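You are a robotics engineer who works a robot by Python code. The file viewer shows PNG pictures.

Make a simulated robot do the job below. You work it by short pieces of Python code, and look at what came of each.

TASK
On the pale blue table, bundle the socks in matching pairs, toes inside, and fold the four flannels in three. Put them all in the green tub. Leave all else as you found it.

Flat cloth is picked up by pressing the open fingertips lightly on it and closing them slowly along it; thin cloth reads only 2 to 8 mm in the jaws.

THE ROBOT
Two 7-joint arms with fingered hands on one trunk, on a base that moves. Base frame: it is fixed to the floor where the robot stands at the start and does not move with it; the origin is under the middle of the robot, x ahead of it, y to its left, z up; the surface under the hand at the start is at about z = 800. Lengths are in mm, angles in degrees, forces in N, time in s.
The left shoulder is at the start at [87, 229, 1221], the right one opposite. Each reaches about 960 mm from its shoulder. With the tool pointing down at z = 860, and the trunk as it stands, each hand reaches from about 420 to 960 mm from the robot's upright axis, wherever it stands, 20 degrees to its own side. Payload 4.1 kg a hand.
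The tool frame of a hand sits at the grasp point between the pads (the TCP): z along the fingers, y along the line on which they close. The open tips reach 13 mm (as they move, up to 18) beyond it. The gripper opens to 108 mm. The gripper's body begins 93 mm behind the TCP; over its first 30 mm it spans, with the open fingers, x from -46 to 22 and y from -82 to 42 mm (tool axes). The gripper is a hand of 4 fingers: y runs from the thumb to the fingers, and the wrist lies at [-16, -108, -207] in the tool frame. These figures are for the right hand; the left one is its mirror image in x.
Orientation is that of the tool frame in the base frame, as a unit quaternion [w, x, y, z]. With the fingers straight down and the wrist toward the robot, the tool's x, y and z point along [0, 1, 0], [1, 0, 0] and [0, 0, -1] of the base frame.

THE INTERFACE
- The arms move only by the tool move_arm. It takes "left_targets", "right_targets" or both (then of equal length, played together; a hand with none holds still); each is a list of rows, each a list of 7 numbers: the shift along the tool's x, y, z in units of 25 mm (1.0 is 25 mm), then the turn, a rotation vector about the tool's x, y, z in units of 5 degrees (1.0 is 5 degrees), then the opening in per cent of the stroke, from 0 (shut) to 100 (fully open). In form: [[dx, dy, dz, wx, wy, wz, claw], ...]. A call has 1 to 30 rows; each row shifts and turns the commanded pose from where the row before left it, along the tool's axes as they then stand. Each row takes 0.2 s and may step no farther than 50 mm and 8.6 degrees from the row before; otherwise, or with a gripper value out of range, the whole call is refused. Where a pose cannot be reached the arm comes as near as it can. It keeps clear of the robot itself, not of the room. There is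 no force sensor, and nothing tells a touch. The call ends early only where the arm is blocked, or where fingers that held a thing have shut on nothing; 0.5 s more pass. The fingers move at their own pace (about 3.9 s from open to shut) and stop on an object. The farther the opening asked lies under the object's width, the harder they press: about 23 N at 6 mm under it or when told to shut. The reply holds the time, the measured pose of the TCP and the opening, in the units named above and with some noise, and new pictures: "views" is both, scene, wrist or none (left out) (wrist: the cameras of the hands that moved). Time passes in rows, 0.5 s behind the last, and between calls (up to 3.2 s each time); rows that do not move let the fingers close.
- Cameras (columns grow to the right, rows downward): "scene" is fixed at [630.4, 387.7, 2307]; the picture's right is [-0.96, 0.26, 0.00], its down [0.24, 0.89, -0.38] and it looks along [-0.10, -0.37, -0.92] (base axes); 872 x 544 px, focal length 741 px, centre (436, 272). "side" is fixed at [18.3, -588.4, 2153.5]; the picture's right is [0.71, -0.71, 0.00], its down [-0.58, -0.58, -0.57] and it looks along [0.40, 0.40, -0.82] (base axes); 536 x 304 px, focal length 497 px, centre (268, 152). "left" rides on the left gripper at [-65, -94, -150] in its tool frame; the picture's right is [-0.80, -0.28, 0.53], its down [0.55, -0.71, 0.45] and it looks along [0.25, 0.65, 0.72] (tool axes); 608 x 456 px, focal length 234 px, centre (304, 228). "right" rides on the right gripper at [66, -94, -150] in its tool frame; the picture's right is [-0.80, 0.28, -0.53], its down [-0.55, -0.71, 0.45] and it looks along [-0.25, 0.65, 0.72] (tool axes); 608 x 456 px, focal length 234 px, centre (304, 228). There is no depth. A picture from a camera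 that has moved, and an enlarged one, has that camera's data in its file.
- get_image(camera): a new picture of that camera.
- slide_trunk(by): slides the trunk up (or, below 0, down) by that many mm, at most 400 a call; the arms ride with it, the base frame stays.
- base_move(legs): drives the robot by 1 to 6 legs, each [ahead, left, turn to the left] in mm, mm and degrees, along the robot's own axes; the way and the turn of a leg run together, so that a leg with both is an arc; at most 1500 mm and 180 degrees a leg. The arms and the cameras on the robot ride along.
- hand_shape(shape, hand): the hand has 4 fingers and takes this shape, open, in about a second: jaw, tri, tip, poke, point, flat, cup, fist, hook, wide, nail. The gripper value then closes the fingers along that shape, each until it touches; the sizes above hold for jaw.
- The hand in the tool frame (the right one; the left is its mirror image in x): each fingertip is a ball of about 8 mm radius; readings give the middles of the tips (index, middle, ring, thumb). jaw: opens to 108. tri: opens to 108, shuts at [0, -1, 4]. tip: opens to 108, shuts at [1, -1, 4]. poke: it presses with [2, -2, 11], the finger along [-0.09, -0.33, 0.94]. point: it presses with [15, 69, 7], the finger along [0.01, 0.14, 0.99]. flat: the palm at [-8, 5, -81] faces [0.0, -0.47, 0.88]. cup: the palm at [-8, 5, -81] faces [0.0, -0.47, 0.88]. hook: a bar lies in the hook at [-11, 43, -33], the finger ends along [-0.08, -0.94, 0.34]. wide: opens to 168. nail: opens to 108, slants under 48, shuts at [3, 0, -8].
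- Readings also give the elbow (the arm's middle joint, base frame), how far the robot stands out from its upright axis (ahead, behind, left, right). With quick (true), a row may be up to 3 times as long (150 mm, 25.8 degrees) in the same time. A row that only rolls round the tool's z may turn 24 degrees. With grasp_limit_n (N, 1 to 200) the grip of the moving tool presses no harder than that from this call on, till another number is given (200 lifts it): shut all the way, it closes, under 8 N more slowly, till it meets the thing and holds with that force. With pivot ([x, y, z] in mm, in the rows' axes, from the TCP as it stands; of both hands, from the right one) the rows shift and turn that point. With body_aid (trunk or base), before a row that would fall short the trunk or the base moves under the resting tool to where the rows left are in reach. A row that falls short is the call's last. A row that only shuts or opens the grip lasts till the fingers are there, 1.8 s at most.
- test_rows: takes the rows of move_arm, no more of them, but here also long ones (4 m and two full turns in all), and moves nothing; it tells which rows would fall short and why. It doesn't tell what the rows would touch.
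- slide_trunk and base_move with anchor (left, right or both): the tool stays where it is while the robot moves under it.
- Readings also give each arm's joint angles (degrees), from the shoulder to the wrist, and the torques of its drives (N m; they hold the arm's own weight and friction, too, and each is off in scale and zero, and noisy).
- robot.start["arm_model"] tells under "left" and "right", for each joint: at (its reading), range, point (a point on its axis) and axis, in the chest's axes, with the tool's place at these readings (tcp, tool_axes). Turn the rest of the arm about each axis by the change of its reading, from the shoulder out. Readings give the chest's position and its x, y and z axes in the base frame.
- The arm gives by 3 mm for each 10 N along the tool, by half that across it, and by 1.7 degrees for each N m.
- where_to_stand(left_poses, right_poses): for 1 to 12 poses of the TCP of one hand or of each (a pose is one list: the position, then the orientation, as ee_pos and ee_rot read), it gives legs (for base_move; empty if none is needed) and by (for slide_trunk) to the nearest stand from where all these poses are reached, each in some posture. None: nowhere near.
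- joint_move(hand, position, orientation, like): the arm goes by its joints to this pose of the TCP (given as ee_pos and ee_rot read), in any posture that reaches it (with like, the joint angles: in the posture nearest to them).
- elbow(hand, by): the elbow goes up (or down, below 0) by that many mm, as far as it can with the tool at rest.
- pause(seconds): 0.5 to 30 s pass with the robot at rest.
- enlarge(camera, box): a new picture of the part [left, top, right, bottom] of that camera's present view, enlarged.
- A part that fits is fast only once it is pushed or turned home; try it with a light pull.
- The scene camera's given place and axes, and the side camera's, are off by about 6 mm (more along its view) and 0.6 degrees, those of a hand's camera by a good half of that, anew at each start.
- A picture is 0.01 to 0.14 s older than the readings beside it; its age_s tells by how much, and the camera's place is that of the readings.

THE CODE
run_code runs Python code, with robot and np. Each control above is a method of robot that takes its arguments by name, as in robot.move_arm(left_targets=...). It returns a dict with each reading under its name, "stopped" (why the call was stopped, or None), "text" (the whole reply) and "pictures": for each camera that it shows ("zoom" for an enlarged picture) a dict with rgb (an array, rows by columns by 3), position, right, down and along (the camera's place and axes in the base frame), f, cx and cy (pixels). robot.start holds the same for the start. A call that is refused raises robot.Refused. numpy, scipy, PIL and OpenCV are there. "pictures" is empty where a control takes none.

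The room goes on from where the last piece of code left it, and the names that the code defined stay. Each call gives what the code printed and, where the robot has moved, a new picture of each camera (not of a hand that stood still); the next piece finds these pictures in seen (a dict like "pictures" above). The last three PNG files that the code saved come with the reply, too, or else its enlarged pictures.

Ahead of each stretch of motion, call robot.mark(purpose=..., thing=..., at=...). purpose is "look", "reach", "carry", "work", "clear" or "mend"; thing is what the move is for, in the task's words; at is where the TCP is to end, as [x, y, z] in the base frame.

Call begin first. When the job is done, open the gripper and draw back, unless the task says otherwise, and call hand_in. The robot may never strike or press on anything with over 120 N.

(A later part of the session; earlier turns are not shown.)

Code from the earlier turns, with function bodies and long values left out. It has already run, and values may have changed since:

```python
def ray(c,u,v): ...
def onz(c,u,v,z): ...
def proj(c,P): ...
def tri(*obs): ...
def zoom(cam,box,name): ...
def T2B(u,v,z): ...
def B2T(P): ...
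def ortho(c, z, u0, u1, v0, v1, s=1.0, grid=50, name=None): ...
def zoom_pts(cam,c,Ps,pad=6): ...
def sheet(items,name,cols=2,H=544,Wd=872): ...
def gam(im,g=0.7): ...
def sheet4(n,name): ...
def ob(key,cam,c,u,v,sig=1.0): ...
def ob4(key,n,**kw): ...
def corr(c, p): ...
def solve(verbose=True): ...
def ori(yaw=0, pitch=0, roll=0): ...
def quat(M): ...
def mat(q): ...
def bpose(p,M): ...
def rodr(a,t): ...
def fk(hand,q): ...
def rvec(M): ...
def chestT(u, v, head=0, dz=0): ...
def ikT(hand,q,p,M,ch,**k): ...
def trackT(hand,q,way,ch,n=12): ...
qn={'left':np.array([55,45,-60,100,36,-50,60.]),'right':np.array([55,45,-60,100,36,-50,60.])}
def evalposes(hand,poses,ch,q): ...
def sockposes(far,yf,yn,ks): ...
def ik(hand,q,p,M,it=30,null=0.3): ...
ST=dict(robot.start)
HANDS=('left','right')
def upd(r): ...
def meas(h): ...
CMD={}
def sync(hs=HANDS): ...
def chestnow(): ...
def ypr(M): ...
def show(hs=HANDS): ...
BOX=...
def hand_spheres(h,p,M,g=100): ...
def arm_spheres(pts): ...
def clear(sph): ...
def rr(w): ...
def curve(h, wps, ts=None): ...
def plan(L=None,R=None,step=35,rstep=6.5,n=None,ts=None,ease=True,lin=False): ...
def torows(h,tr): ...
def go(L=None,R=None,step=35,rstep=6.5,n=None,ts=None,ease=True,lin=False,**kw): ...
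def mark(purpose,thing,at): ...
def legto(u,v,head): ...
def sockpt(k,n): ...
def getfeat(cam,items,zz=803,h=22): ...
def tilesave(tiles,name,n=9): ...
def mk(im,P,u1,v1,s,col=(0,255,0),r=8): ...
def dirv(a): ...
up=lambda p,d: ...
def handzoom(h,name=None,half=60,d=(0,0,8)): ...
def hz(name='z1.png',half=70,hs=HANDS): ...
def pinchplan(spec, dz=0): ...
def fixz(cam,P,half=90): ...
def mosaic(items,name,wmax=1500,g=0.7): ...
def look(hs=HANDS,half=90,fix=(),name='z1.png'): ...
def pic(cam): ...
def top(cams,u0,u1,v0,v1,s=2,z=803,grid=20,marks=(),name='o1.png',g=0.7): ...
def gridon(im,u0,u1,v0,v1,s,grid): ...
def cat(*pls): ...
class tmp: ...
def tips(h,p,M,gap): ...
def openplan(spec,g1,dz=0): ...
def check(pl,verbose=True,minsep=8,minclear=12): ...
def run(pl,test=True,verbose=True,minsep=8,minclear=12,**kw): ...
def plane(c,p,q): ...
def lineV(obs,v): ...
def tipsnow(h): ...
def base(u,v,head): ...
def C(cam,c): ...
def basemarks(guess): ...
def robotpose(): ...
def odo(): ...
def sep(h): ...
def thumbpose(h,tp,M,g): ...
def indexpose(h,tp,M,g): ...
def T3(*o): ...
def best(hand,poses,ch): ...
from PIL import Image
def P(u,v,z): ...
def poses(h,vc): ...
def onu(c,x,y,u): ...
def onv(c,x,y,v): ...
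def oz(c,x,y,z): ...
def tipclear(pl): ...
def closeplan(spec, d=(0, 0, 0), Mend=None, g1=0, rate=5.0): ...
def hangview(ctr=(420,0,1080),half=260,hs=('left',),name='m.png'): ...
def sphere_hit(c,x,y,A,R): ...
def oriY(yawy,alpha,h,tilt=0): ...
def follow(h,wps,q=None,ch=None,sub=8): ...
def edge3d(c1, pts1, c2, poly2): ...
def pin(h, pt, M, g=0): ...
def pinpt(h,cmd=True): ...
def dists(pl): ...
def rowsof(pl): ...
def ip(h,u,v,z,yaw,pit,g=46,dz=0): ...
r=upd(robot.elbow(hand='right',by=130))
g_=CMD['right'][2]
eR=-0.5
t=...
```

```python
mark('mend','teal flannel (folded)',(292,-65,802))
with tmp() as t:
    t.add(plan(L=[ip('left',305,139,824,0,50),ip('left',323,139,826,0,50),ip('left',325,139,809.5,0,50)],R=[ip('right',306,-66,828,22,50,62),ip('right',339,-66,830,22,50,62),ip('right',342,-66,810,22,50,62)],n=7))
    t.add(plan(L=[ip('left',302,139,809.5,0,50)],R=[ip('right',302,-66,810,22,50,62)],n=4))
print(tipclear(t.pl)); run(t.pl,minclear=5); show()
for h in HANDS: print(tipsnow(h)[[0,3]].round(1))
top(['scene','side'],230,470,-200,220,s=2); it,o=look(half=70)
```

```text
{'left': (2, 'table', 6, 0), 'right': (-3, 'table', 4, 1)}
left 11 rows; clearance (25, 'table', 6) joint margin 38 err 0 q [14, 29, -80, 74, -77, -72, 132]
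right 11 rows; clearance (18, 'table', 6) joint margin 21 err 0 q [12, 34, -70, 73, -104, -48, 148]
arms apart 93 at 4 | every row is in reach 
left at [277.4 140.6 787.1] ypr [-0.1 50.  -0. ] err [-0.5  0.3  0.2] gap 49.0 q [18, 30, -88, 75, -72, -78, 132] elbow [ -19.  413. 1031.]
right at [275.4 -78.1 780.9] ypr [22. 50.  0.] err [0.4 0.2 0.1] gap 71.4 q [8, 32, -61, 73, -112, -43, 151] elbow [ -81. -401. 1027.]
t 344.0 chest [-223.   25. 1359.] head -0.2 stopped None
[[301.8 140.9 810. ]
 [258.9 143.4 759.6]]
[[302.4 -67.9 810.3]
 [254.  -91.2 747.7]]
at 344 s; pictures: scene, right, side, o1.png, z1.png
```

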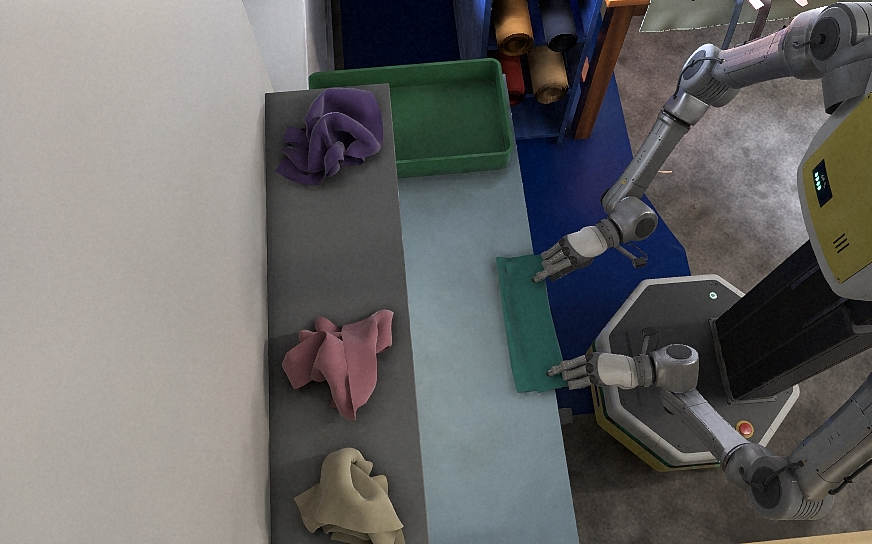

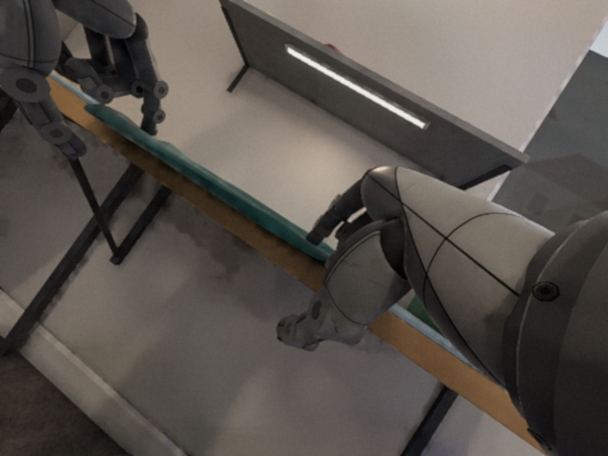

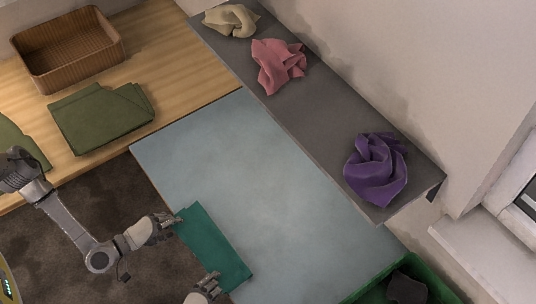

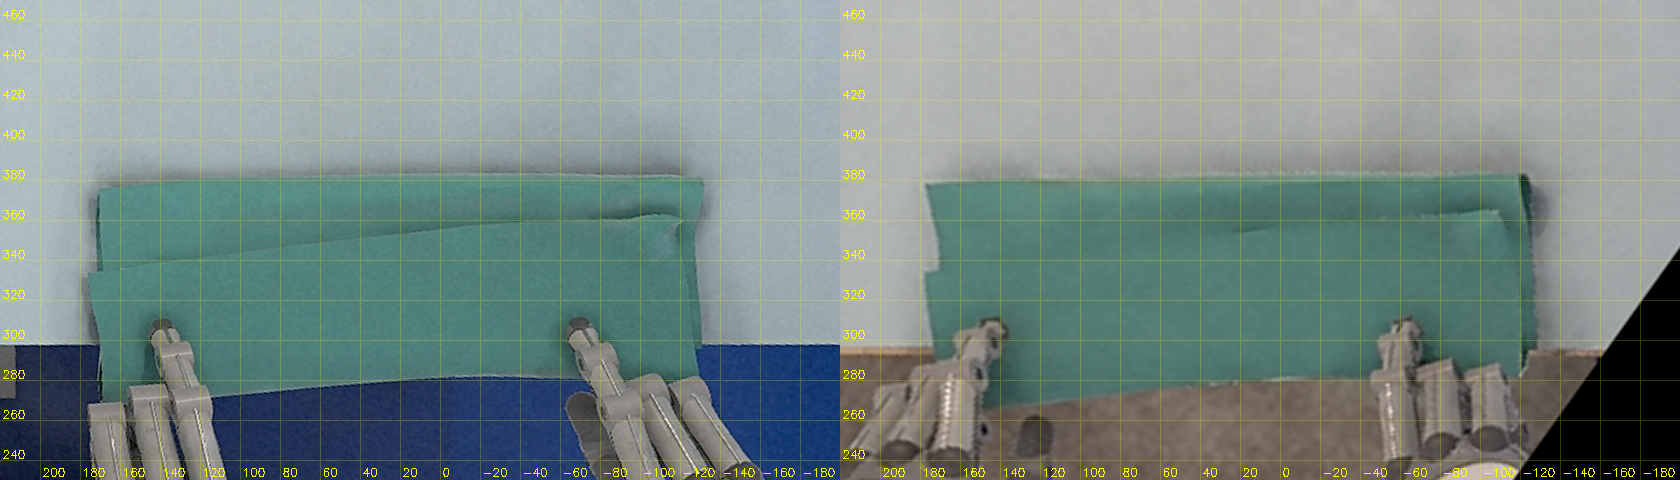

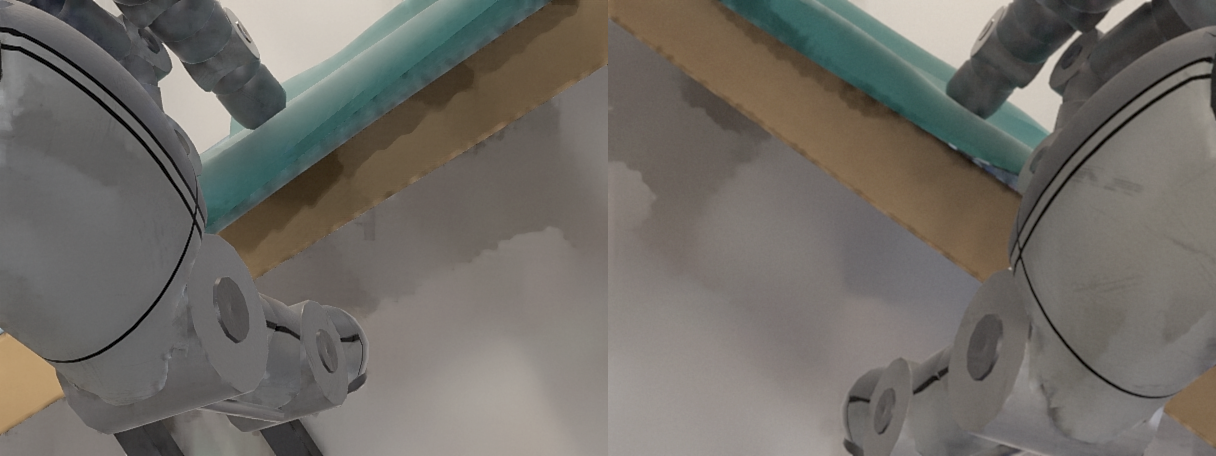

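```python
def closeplan(spec,d=(0,0,0),Mend=None,g1=0,rate=5.0,lead=0):
    N=int(np.ceil(max(abs(CMD[h][2]-g1) for h in spec)/rate)); out={}
    for h,k in spec.items():
        p,M,g=CMD[h]; T=tips(h,p,M,max(g*1.08,2)); a={'index':T[0],'thumb':T[1],'mid':(T[0]+T[1])/2}[k]; tr=[]
        dd=np.array(d[h] if isinstance(d,dict) else d,float); dw=rvec(Mend[h]@M.T) if Mend else np.zeros(3)
        for i in range(1,N+1):
            gi=g+(g1-g)*i/N; ga=g+(g1-g)*min(i+lead,N)/N; Mi=rr(dw*i/N)@M; T0=tips(h,[0,0,0],Mi,max(ga*1.08,2)); o={'index':T0[0],'thumb':T0[1],'mid':(T0[0]+T0[1])/2}[k]
            tr.append((a+dd*i/N-o,Mi,(gi if gi>=9 else 0) if g1<g else max(gi,13)))
        if g1==0: tr.append(tr[-1])
        out[h]=tr
    return out
with tmp() as t:
    t.add(plan(R=[ip('right',305,-67,822,22,50,50),ip('right',316,-67,822,22,50,46),ip('right',317,-67,808.6,22,50,46)],n=6))
    t.add(plan(R=[ip('right',301,-67,808.6,22,50,46)],n=2))
print(tipclear(t.pl)); run(t.pl,minclear=5,verbose=False); print(tipsnow('right')[[0,3]].round(1))
top(['scene'],230,470,-200,220,s=2,name='o0.png')
run(closeplan({'left':'index','right':'index'},d=(-1,0,1.5),lead=1),verbose=False,minclear=5,grasp_limit_n=10); show(); print(sep('left'),sep('right'))
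for h in HANDS: print(tipsnow(h)[[0,3]].round(1))
top(['scene','side'],230,470,-200,220,s=2); it,o=look(half=70)
```

```text
{'right': (2, 'table', 5, 0)}
[[302.  -68.1 809.3]
 [263.6 -87.3 759.2]]
left at [291.  140.4 807.1] ypr [-0.1 50.  -0. ] err [-1.2  0.1  0.4] gap 0.0 q [19, 31, -86, 78, -70, -76, 129] elbow [ -12.  421. 1037.]
right at [291.2 -72.3 806.3] ypr [22. 50.  0.] err [-1.1 -0.7  0.5] gap 0.0 q [8, 33, -60, 77, -109, -40, 147] elbow [ -77. -405. 1030.]
t 349.1 chest [-223.   25. 1360.] head -0.2 stopped None
25.3 18.4
[[300.9 139.5 810.7]
 [283.8 140.2 792. ]]
[[299.  -68.6 807.7]
 [287.4 -74.1 794.6]]
at 350 s; pictures: scene, right, left, side, o0.png, o1.png, z1.png
```

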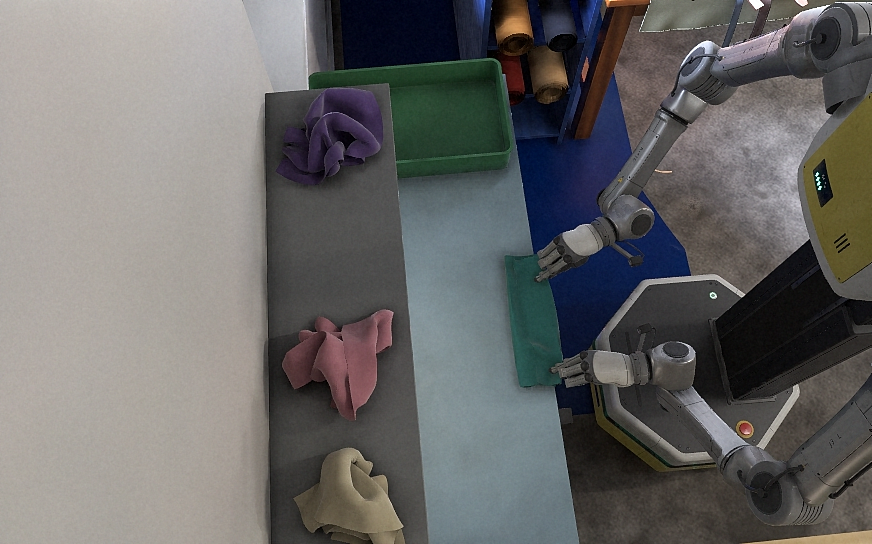

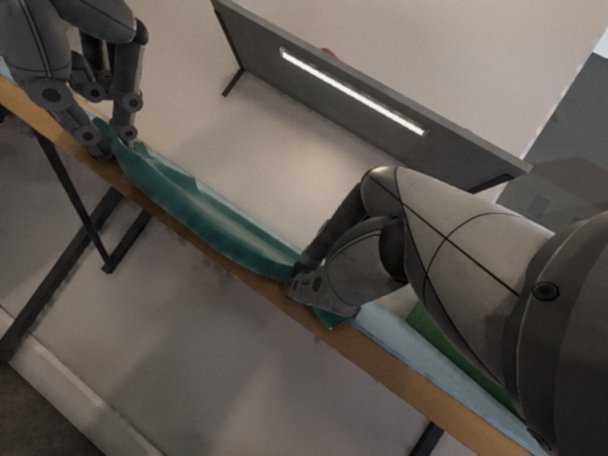

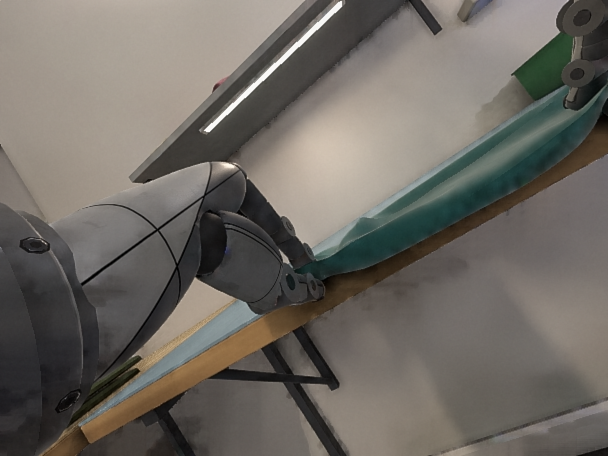

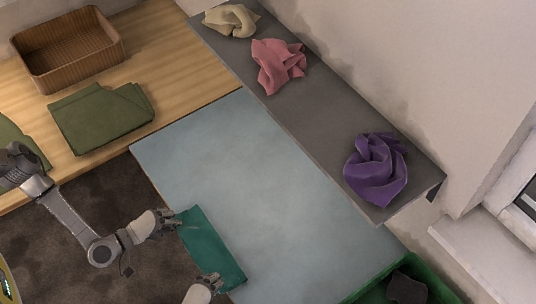

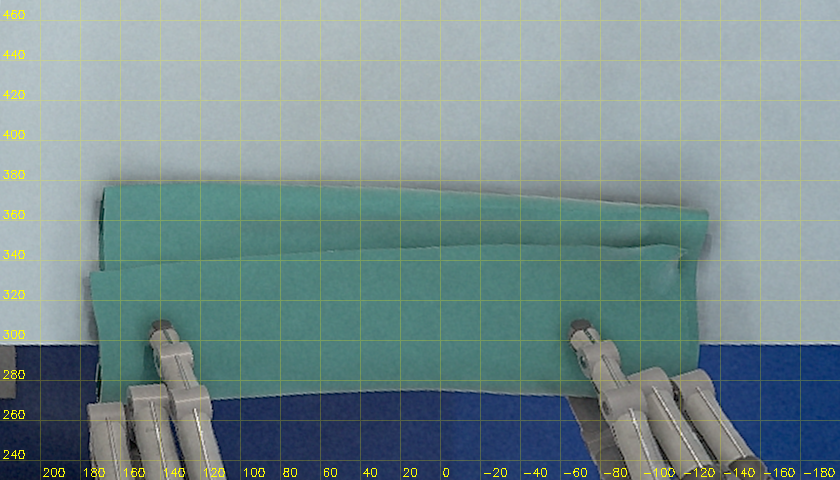

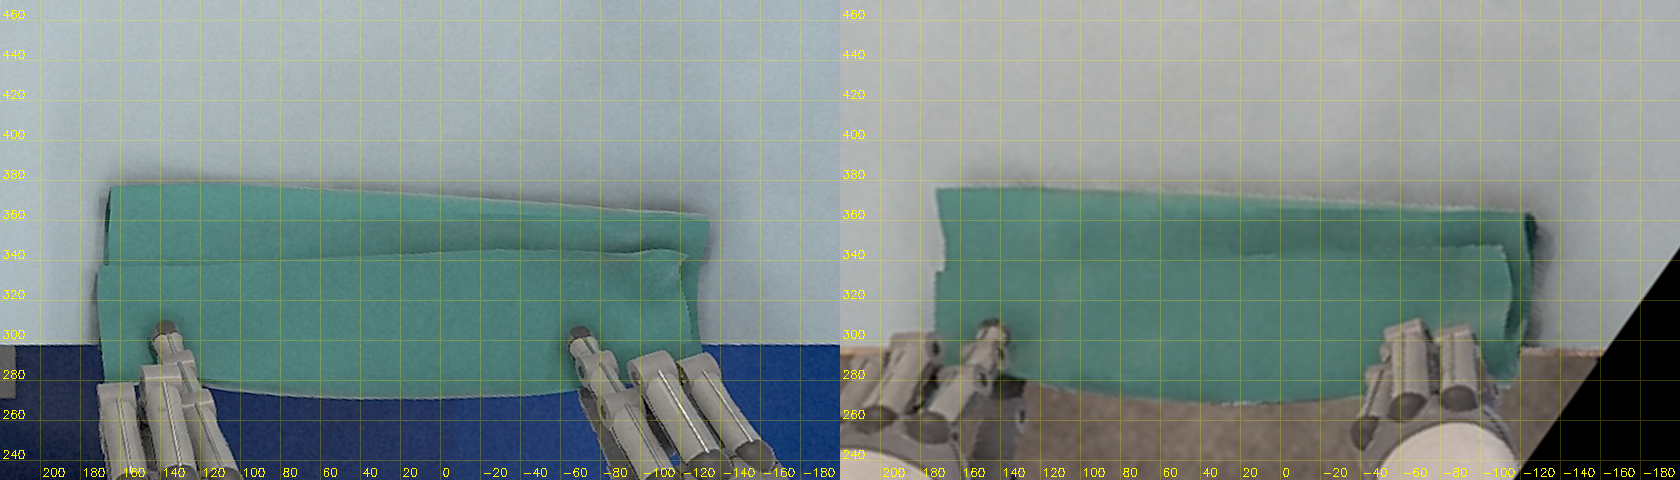

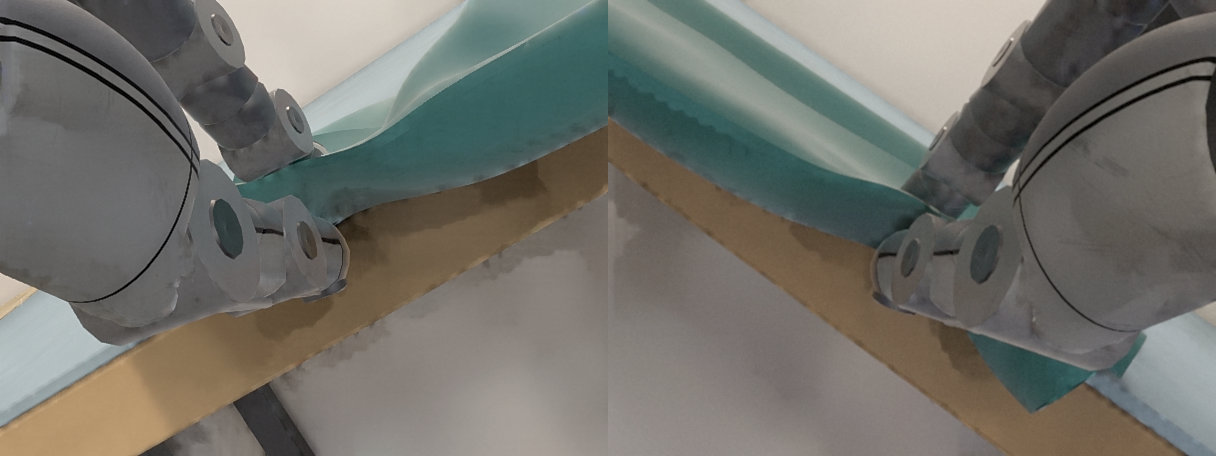

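```python
mark('carry','teal flannel (folded) to the green tub',(405,-500,825))
DD=np.linalg.norm(pinpt('left')-pinpt('right')); print(DD)
def two(c,th,z,pit,dy=(0,22),D=None,g=0):
    D=D or DD; e=np.array([-np.sin(np.radians(th)),np.cos(np.radians(th)),0]); c=np.array([c[0],c[1],z],float)
    return pin('left',c+e*D/2,ori(th+dy[0],pit),g),pin('right',c-e*D/2,ori(th+dy[1],pit),g)
def plan2(ws,**k): return plan(L=[w[0] for w in ws],R=[w[1] for w in ws],**k)
pl=plan2([two((295,35),0,835,46),two((335,35),-6,905,34),two((385,35),-18,985,22)],step=26)
print(dists(pl),tipclear(pl)); run(pl,minclear=5); show(); print(sep('left'),sep('right'))
it,o=look(half=170,fix=[('scene',(385,35,950),200),('side',(385,35,950),200)])
```

```text
208.69140055547453
[209, 209, 209, 208, 209, 209, 209, 208, 208, 208, 209] {'left': (4, 'table', 0, 1), 'right': (3, 'table', 0, 1)}
left 11 rows; clearance (46, 'table', 0) joint margin 33 err 0 q [43, 50, -76, 111, -8, -51, 86]
right 11 rows; clearance (42, 'table', 0) joint margin 27 err 0 q [20, 26, -53, 117, -20, -75, 62]
arms apart 75 at 10 | every row is in reach 
left at [416.4 135.6 987.7] ypr [-18.1  22.1  -0. ] err [ 0.  -0.1 -0.5] gap 0.0 q [48, 51, -82, 112, -9, -52, 91] elbow [ 118.  501. 1209.]
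right at [353.  -66.8 988.4] ypr [ 3.9 22.2  0.2] err [ 1.4 -1.3  0.2] gap 0.0 q [19, 27, -53, 118, -20, -74, 63] elbow [  -4. -364. 1032.]
t 353.4 chest [-221.   26. 1359.] head -0.2 stopped None
16.2 17.2
at 354 s; pictures: scene, right, left, side, z1.png
```

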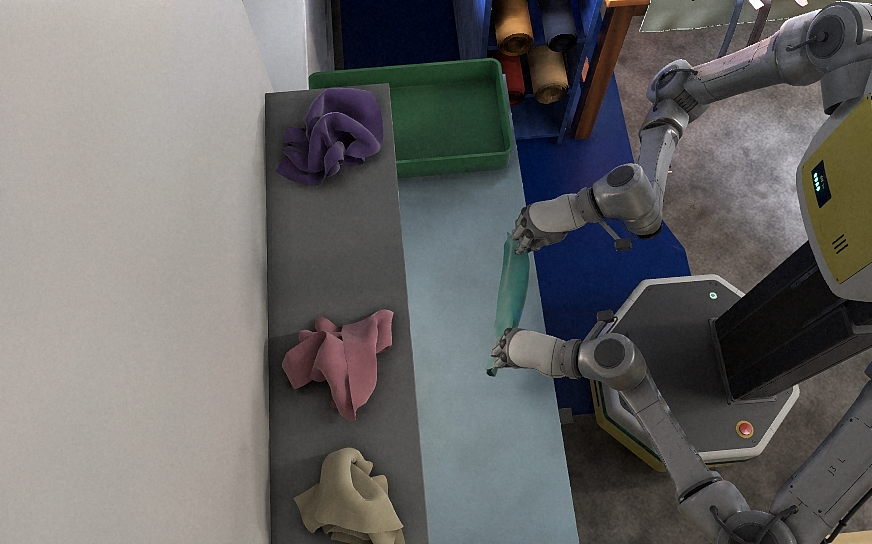

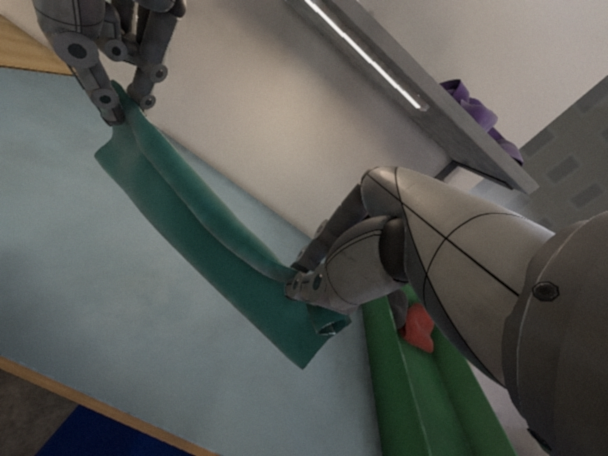

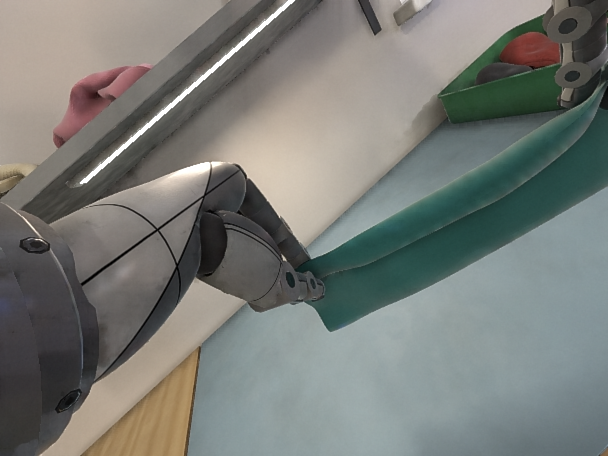

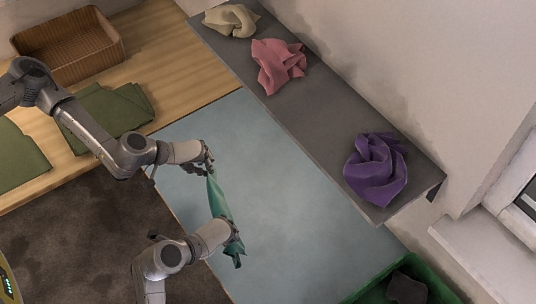

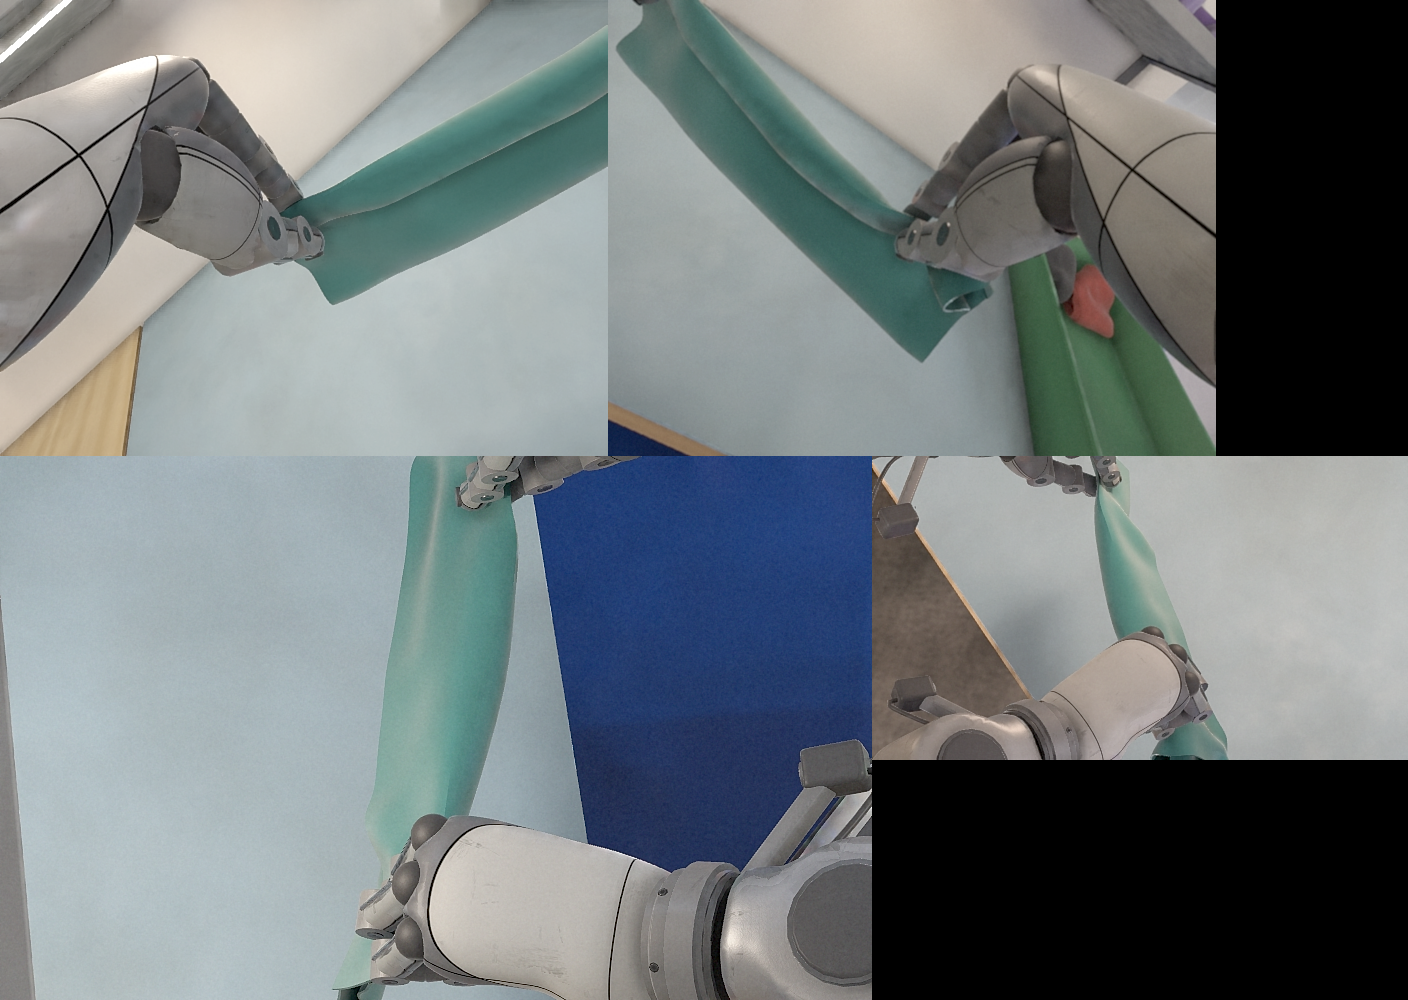

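```python
c0=pic('scene')
print('post foot',oz(c0,578,138,0),'rack foot',oz(c0,520,138,0),oz(c0,560,135,0))
for z in(300,500,700,900,1000): print(z,'post top',oz(c0,612,8,z),'roll',oz(c0,547,100,z),oz(c0,514,50,z))
z=robot.enlarge(camera='scene',box=[440,0,760,200])['pictures']['zoom']; Image.fromarray(gam(z['rgb'])).save('m.png')
```

```text
post foot [ -70.  -897.8    0. ] rack foot [ 137.8 -918.3    0. ] [  -7.5 -916.6    0. ]
300 post top [ -186.9 -1211.5   300. ] roll [  88.  -866.8  300. ] [  166.8 -1071.7   300. ]
500 post top [ -111.8 -1041.7   500. ] roll [ 135.6 -731.4  500. ] [ 206.6 -916.   500. ]
700 post top [ -36.7 -872.   700. ] roll [ 183.2 -596.1  700. ] [ 246.3 -760.2  700. ]
900 post top [  38.3 -702.3  900. ] roll [ 230.8 -460.8  900. ] [ 286.1 -604.4  900. ]
1000 post top [  75.8 -617.4 1000. ] roll [ 254.7 -393.1 1000. ] [ 305.9 -526.5 1000. ]
at 354 s; pictures: m.png
```

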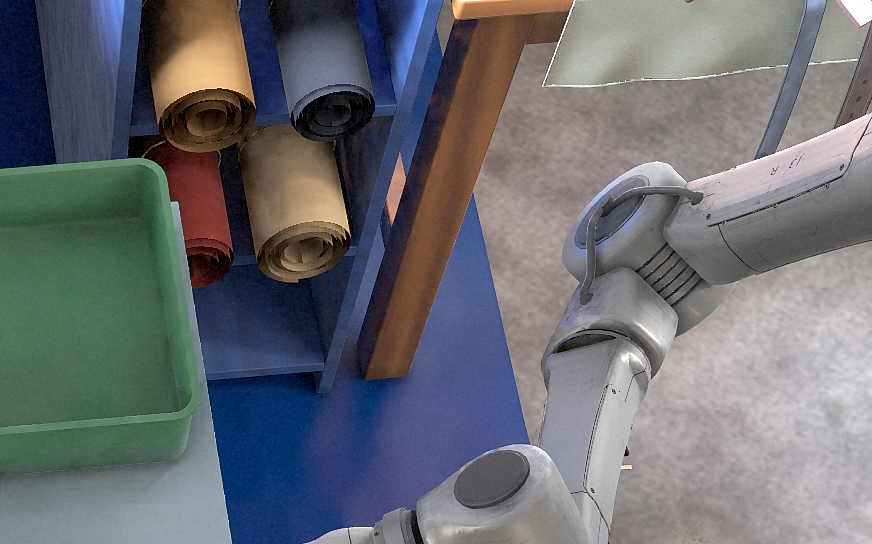

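```python
def base(u,v,head,**kw):
    g={h:CMD[h][2] for h in HANDS}
    r=upd(robot.base_move(legs=[legto(u,v,head)],**kw)); sync()
    for h in HANDS: CMD[h][2]=g[h]
    show()
    if r['stopped']: print(r['text'].split('\n')[-1]); raise RuntimeError(r['stopped'])
base(-105,-125,-42); print(sep('left'),sep('right'),pinpt('left').round(),pinpt('right').round())
it,o=look(half=200)
```

```text
left at [ 439.2 -469.7  988.5] ypr [-60.6  22.   -0. ] err [0. 0. 0.] gap 0.0 q [47, 52, -82, 111, -9, -52, 92] elbow [ 467.    8. 1209.]
right at [ 255.1 -575.4  988.7] ypr [-38.5  21.8   0.2] err [0. 0. 0.] gap 0.0 q [19, 26, -53, 118, -20, -75, 62] elbow [-201. -551. 1031.]
t 356.6 chest [-110. -126. 1360.] head -42.7 stopped None
17.8 17.2 [ 439. -471.  985.] [ 257. -575.  985.]
at 357 s; pictures: scene, right, left, side, z1.png
```

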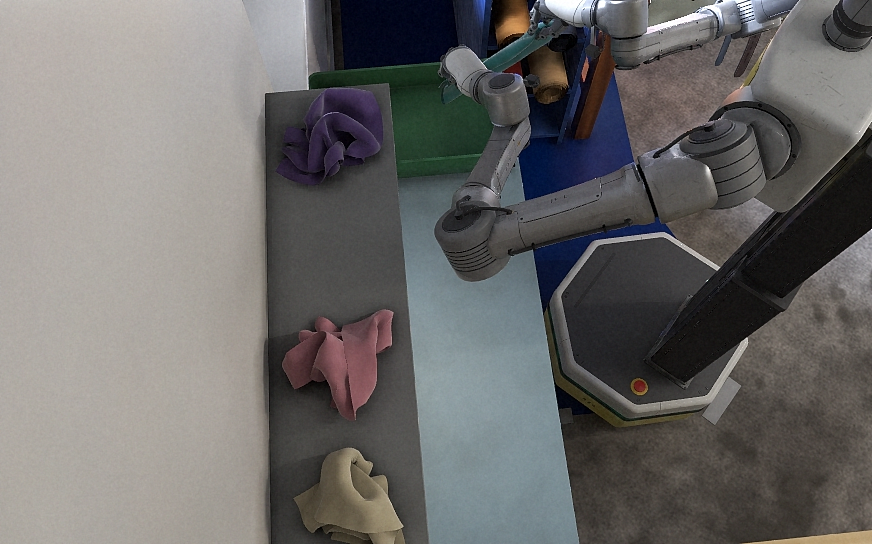

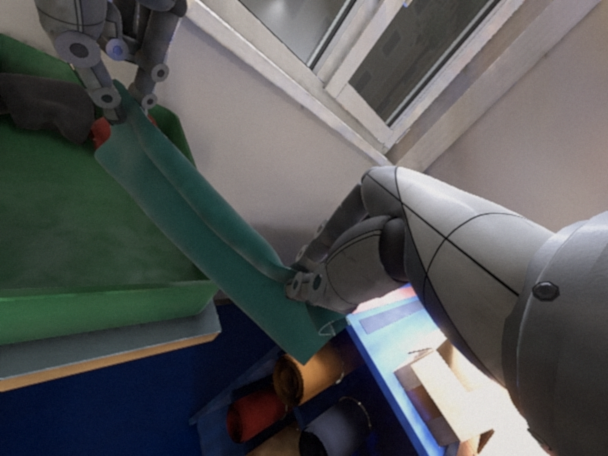

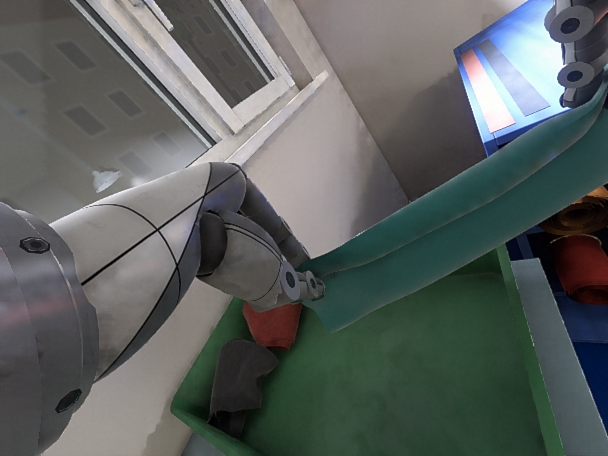

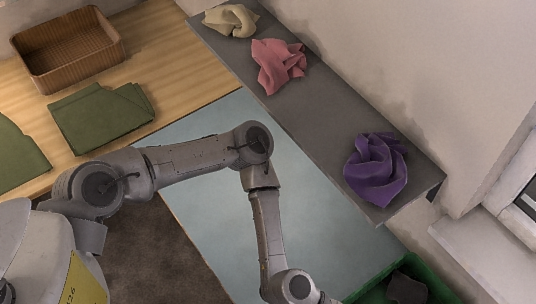

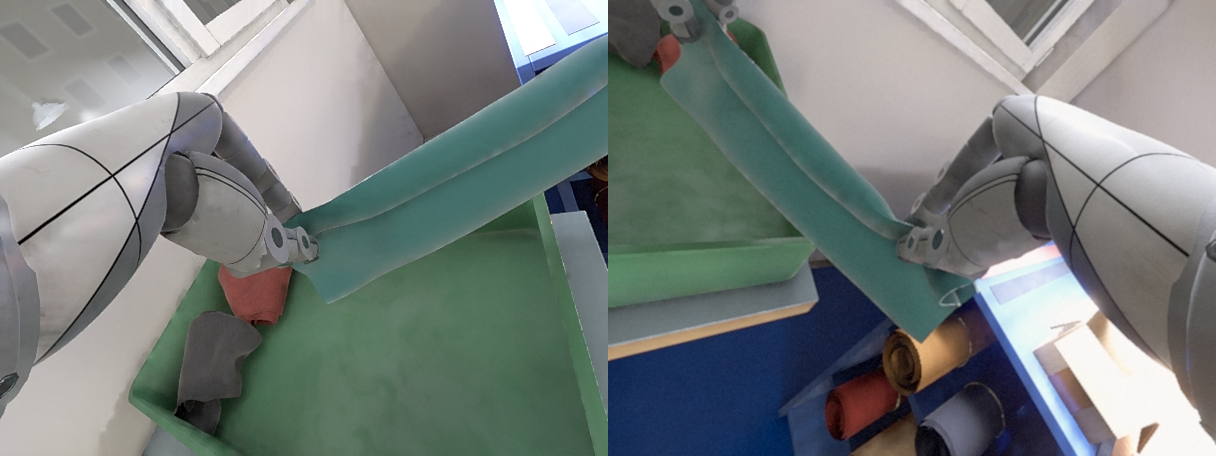

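```python
cl=pic('left'); cr=pic('right')
ims=[]
for c,z in((cl,805),(cl,883),(cr,883)):
    im=gridon(gam(ortho(c,z,280,800,-640,-300,1.5,grid=0),.6),280,800,-640,-300,1.5,20); ims.append(im)
mosaic(ims,'m.png',g=1,wmax=1600)
print('rim far-left',oz(cl,171,408,883),'near-right',oz(cl,503,245,883),'R cam near-right',oz(cr,218,285,883))
print('tri near-right rim',T3((cl,503,245),(cr,218,284)),'table corner',T3((cl,540,259),(cr,220,330)))
```

```text
rim far-left [ 755.  -345.3  883. ] near-right [ 323.2 -566.8  883. ] R cam near-right [ 318.5 -571.1  883. ]
tri near-right rim (array([ 324., -575.,  875.]), [1.1, 1.1]) table corner (array([ 300., -607.,  805.]), [1.2, 1.2])
at 357 s; pictures: m.png
```

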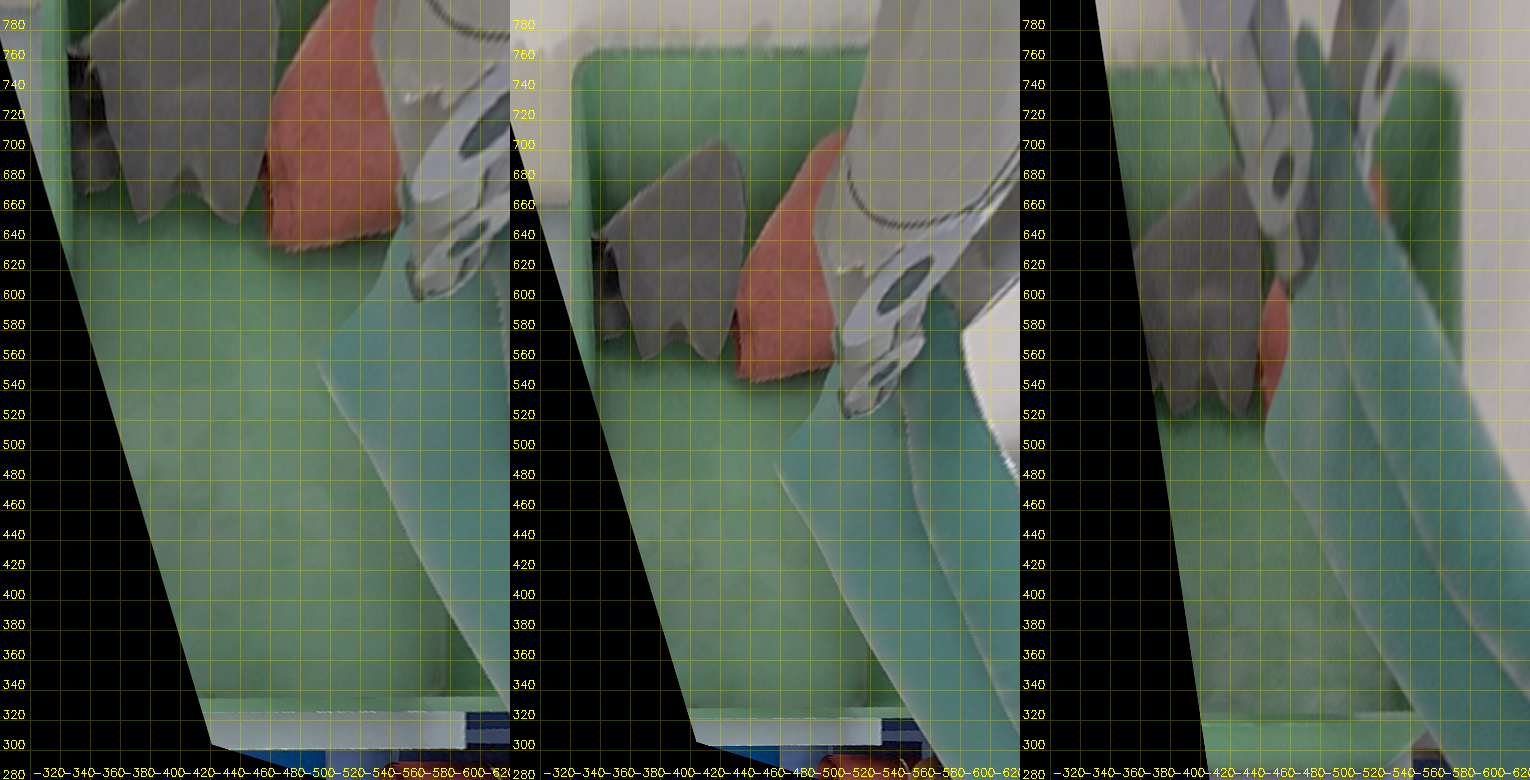

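```python
BOX['tubR']=([325,-602,800],[770,-588,884]); BOX['tubL']=([325,-353,800],[770,-339,884])
pl=plan2([two((440,-540),-78,985,18),two((501,-556),-90,950,14),two((501,-558),-90,890,12),two((501,-535),-90,850,10),two((501,-508),-90,825,8)],step=26)
print(dists(pl),tipclear(pl)); check(pl,minclear=5)
```

```text
[209, 209, 209, 209, 209, 209, 208, 209, 209, 209, 209, 209, 209, 209, 209] {'left': (15, 'tubR', 10, 0), 'right': (15, 'tubR', 10, 0)}
left 15 rows; clearance (-47, 'shelf', 7) joint margin 22 err 0 q [60, 26, -118, 25, 22, 32, 76]
right 15 rows; clearance (17, 'tubR', 12) joint margin 15 err 0 q [33, -8, -54, 57, -23, -80, 91]
arms apart 64 at 14 | every row is in reach
at 357 s; pictures: scene, side
```

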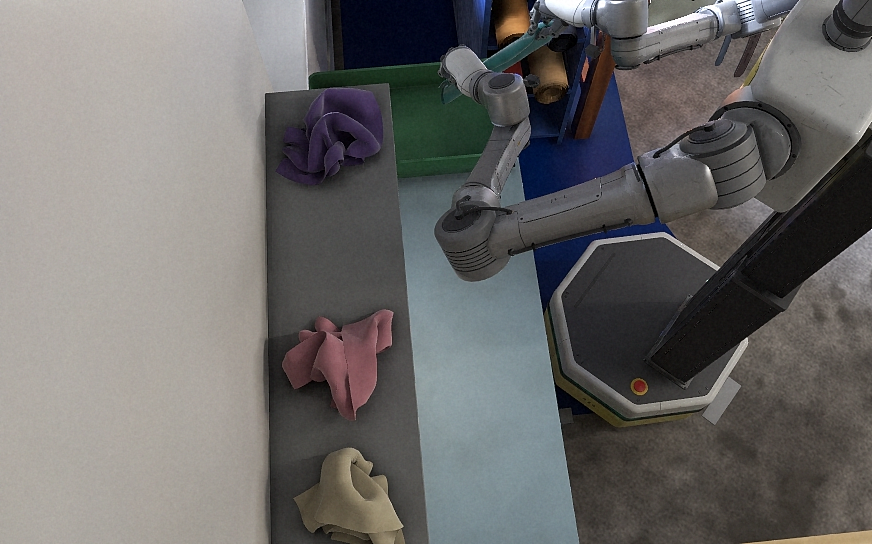

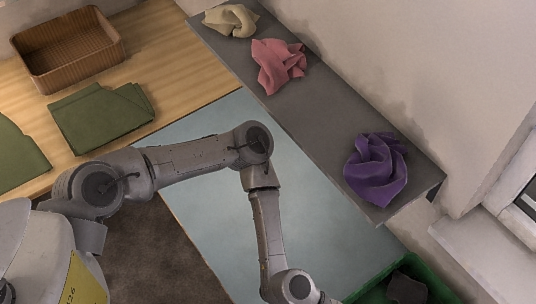

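```python
def simrun(h,tr,q,ch):
    w=(1e9,); mg=1e9; em=0
    for i,(p,M,g) in enumerate(tr):
        q,e1,e2,m,pts=ikT(h,q,p,M,ch,it=3,null=.08); d,nm=clear(arm_spheres(pts)); w=min(w,(round(d),nm,i)); mg=min(mg,m); em=max(em,e1)
    return w,round(mg),round(em),pts[3].round().tolist(),q.round().astype(int).tolist()
qL=np.array(ST['left_joint angles']); ch=chestnow()
for dyl in(0,15,30,40):
    pl=plan2([two((440,-540),-78,985,18,(dyl*.6,22)),two((501,-556),-90,950,14,(dyl,22)),two((501,-558),-90,890,12,(dyl,22)),two((501,-535),-90,850,10,(dyl,22)),two((501,-508),-90,825,8,(dyl,22))],step=26)
    print(dyl,simrun('left',pl['left'],qL,ch))
    for dz in(-100,-200):
        ch2=(ch[0]+[0,0,dz],ch[1]); q2=ikT('left',qL,*CMD['left'][:2],ch2,it=20,null=.08)[0]; print('   trunk',dz,simrun('left',pl['left'],q2,ch2))
```

```text
0 ((-47, 'shelf', 7), 22, 0, [409.0, -167.0, 1187.0], [60, 26, -118, 25, 22, 32, 76])
   trunk -100 ((-45, 'shelf', 7), 15, 0, [466.0, -149.0, 1226.0], [78, 40, -129, 61, 46, 19, 60])
   trunk -200 ((-34, 'shelf', 6), 16, 0, [486.0, -82.0, 1145.0], [73, 51, -86, 77, 105, -26, -17])
15 ((-24, 'shelf', 7), 35, 0, [436.0, -134.0, 1211.0], [60, 34, -107, 49, 29, 5, 68])
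   trunk -100 ((-25, 'shelf', 7), 23, 0, [475.0, -97.0, 1189.0], [67, 46, -101, 72, 50, -9, 47])
   trunk -200 ((-18, 'shelf', 7), 16, 0, [488.0, -65.0, 1138.0], [71, 53, -91, 84, 63, -22, 34])
30 ((7, 'shelf', 7), 34, 0, [430.0, -110.0, 1184.0], [53, 35, -89, 56, 22, -15, 71])
   trunk -100 ((5, 'shelf', 7), 23, 0, [465.0, -76.0, 1143.0], [58, 45, -85, 76, 31, -27, 64])
   trunk -200 ((9, 'shelf', 7), 16, 0, [484.0, -57.0, 1103.0], [65, 52, -82, 87, 41, -36, 59])
40 ((28, 'shelf', 7), 34, 0, [421.0, -108.0, 1169.0], [51, 33, -83, 58, 17, -26, 78])
   trunk -100 ((25, 'shelf', 3), 23, 0, [458.0, -78.0, 1127.0], [56, 43, -81, 77, 25, -37, 73])
   trunk -200 ((18, 'shelf', 4), 16, 0, [480.0, -62.0, 1090.0], [63, 50, -80, 89, 34, -45, 70])
at 357 s; pictures: none, as the robot has not moved
```

```python
def elbowsim(h,q,ch,by):
    q=np.array(q,float); p,M=CMD[h][:2]; z0=ikT(h,q,p,M,ch,it=0)[4][3][2]
    for k in range(400):
        x,Rm,pts,axs=fk(h,q); J=np.vstack([np.cross(axs,x-pts).T/300,axs.T]); nv=np.linalg.svd(J)[2][-1]
        dz=(fk(h,q+nv*.1)[2][3][2]-pts[3][2]); q2,e1,e2,m,P_=ikT(h,q+nv*np.sign(dz*by),p,M,ch,it=0); q=q2
        if (P_[3][2]-z0)*np.sign(by)>=abs(by): break
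    return q,P_[3]
for by in(-80,-130,-180):
    q2,E=elbowsim('left',qL,ch,by); print(by,q2.round(),E.round())
    for dyl in(0,15,25):
        pl=plan2([two((440,-540),-78,985,18,(dyl*.6,22)),two((501,-556),-90,950,14,(dyl,22)),two((501,-558),-90,890,12,(dyl,22)),two((501,-535),-90,850,10,(dyl,22)),two((501,-508),-90,825,8,(dyl,22))],step=26)
        print('   ',dyl,simrun('left',pl['left'],q2,ch))
```

```text
-80 [ 32.  45. -61. 112.  -4. -52.  70.] [ 410.   28. 1136.]
    0 ((-40, 'shelf', 7), 10, 0, [418.0, -178.0, 1213.0], [65, 26, -134, 34, 47, 30, 64])
    15 ((-21, 'shelf', 7), 34, 0, [440.0, -135.0, 1219.0], [61, 35, -101, 55, 64, -2, 31])
    25 ((4, 'shelf', 7), 34, 0, [422.0, -104.0, 1168.0], [50, 34, -78, 57, 38, -17, 43])
-130 [ 24.  37. -49. 112.  -1. -54.  54.] [ 364.   27. 1085.]
    0 ((-45, 'shelf', 7), 34, 0, [413.0, -155.0, 1184.0], [54, 28, -60, 39, 107, -34, -54])
    15 ((-12, 'shelf', 7), 34, 0, [426.0, -114.0, 1180.0], [52, 34, -75, 56, 70, -17, 4])
    25 ((13, 'shelf', 7), 34, 0, [404.0, -101.0, 1141.0], [45, 31, -63, 58, 41, -24, 27])
-180 [ 17.  26. -36. 112.   1. -56.  36.] [ 301.    8. 1035.]
    0 ((-28, 'shelf', 7), 33, 0, [403.0, -152.0, 1166.0], [51, 26, -48, 40, 93, -38, -52])
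    15 ((2, 'shelf', 7), 33, 0, [397.0, -111.0, 1136.0], [44, 28, -51, 55, 62, -29, -10])
    25 ((26, 'shelf', 7), 33, 0, [376.0, -106.0, 1110.0], [40, 25, -45, 57, 40, -31, 11])
at 357 s; pictures: none, as the robot has not moved
```

```python
def two(c,th,z,pit,dy=(0,22),D=None,g=0,rl=0):
    D=D or DD; e=np.array([-np.sin(np.radians(th)),np.cos(np.radians(th)),0]); c=np.array([c[0],c[1],z],float)
    return pin('left',c+e*D/2,ori(th+dy[0],pit,rl),g),pin('right',c-e*D/2,ori(th+dy[1],pit),g)
dy=(28,24); rl=10
pl=plan2([two((440,-540),-78,985,18,(16,23),rl=5),two((501,-556),-90,950,14,dy,rl=rl),two((501,-558),-90,890,12,dy,rl=rl),two((501,-535),-90,850,10,dy,rl=rl),two((501,-508),-90,825,8,dy,rl=rl)],step=26)
print(dists(pl),tipclear(pl)); run(pl,minclear=12); show(); print(sep('left'),sep('right'))
it,o=look(half=200,fix=[('scene',(480,-520,820),180)])
```

```text
[209, 209, 209, 209, 209, 209, 208, 209, 209, 209, 209, 209, 209, 209, 209] {'left': (16, 'tubR', 10, 0), 'right': (16, 'tubR', 10, 0)}
left 15 rows; clearance (22, 'tubR', 12) joint margin 34 err 0 q [52, 33, -87, 58, 13, -24, 71]
right 15 rows; clearance (16, 'tubR', 12) joint margin 16 err 0 q [33, -7, -54, 58, -23, -79, 90]
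arms apart 28 at 8 | every row is in reach 
left at [ 606.7 -505.4  827.7] ypr [-60.5   8.3   9.9] err [ 1.2  1.9 -0.9] gap 0.0 q [54, 34, -91, 59, 11, -25, 76] elbow [ 438. -112. 1180.]
right at [ 397.6 -506.5  828.2] ypr [-66.3   8.2   0. ] err [ 2.1  1.5 -0.3] gap 0.0 q [38, -2, -65, 62, -12, -82, 97] elbow [   2. -459. 1058.]
t 360.9 chest [-109. -126. 1360.] head -42.7 stopped None
17.8 17.2
at 361 s; pictures: scene, right, left, side, z1.png
```

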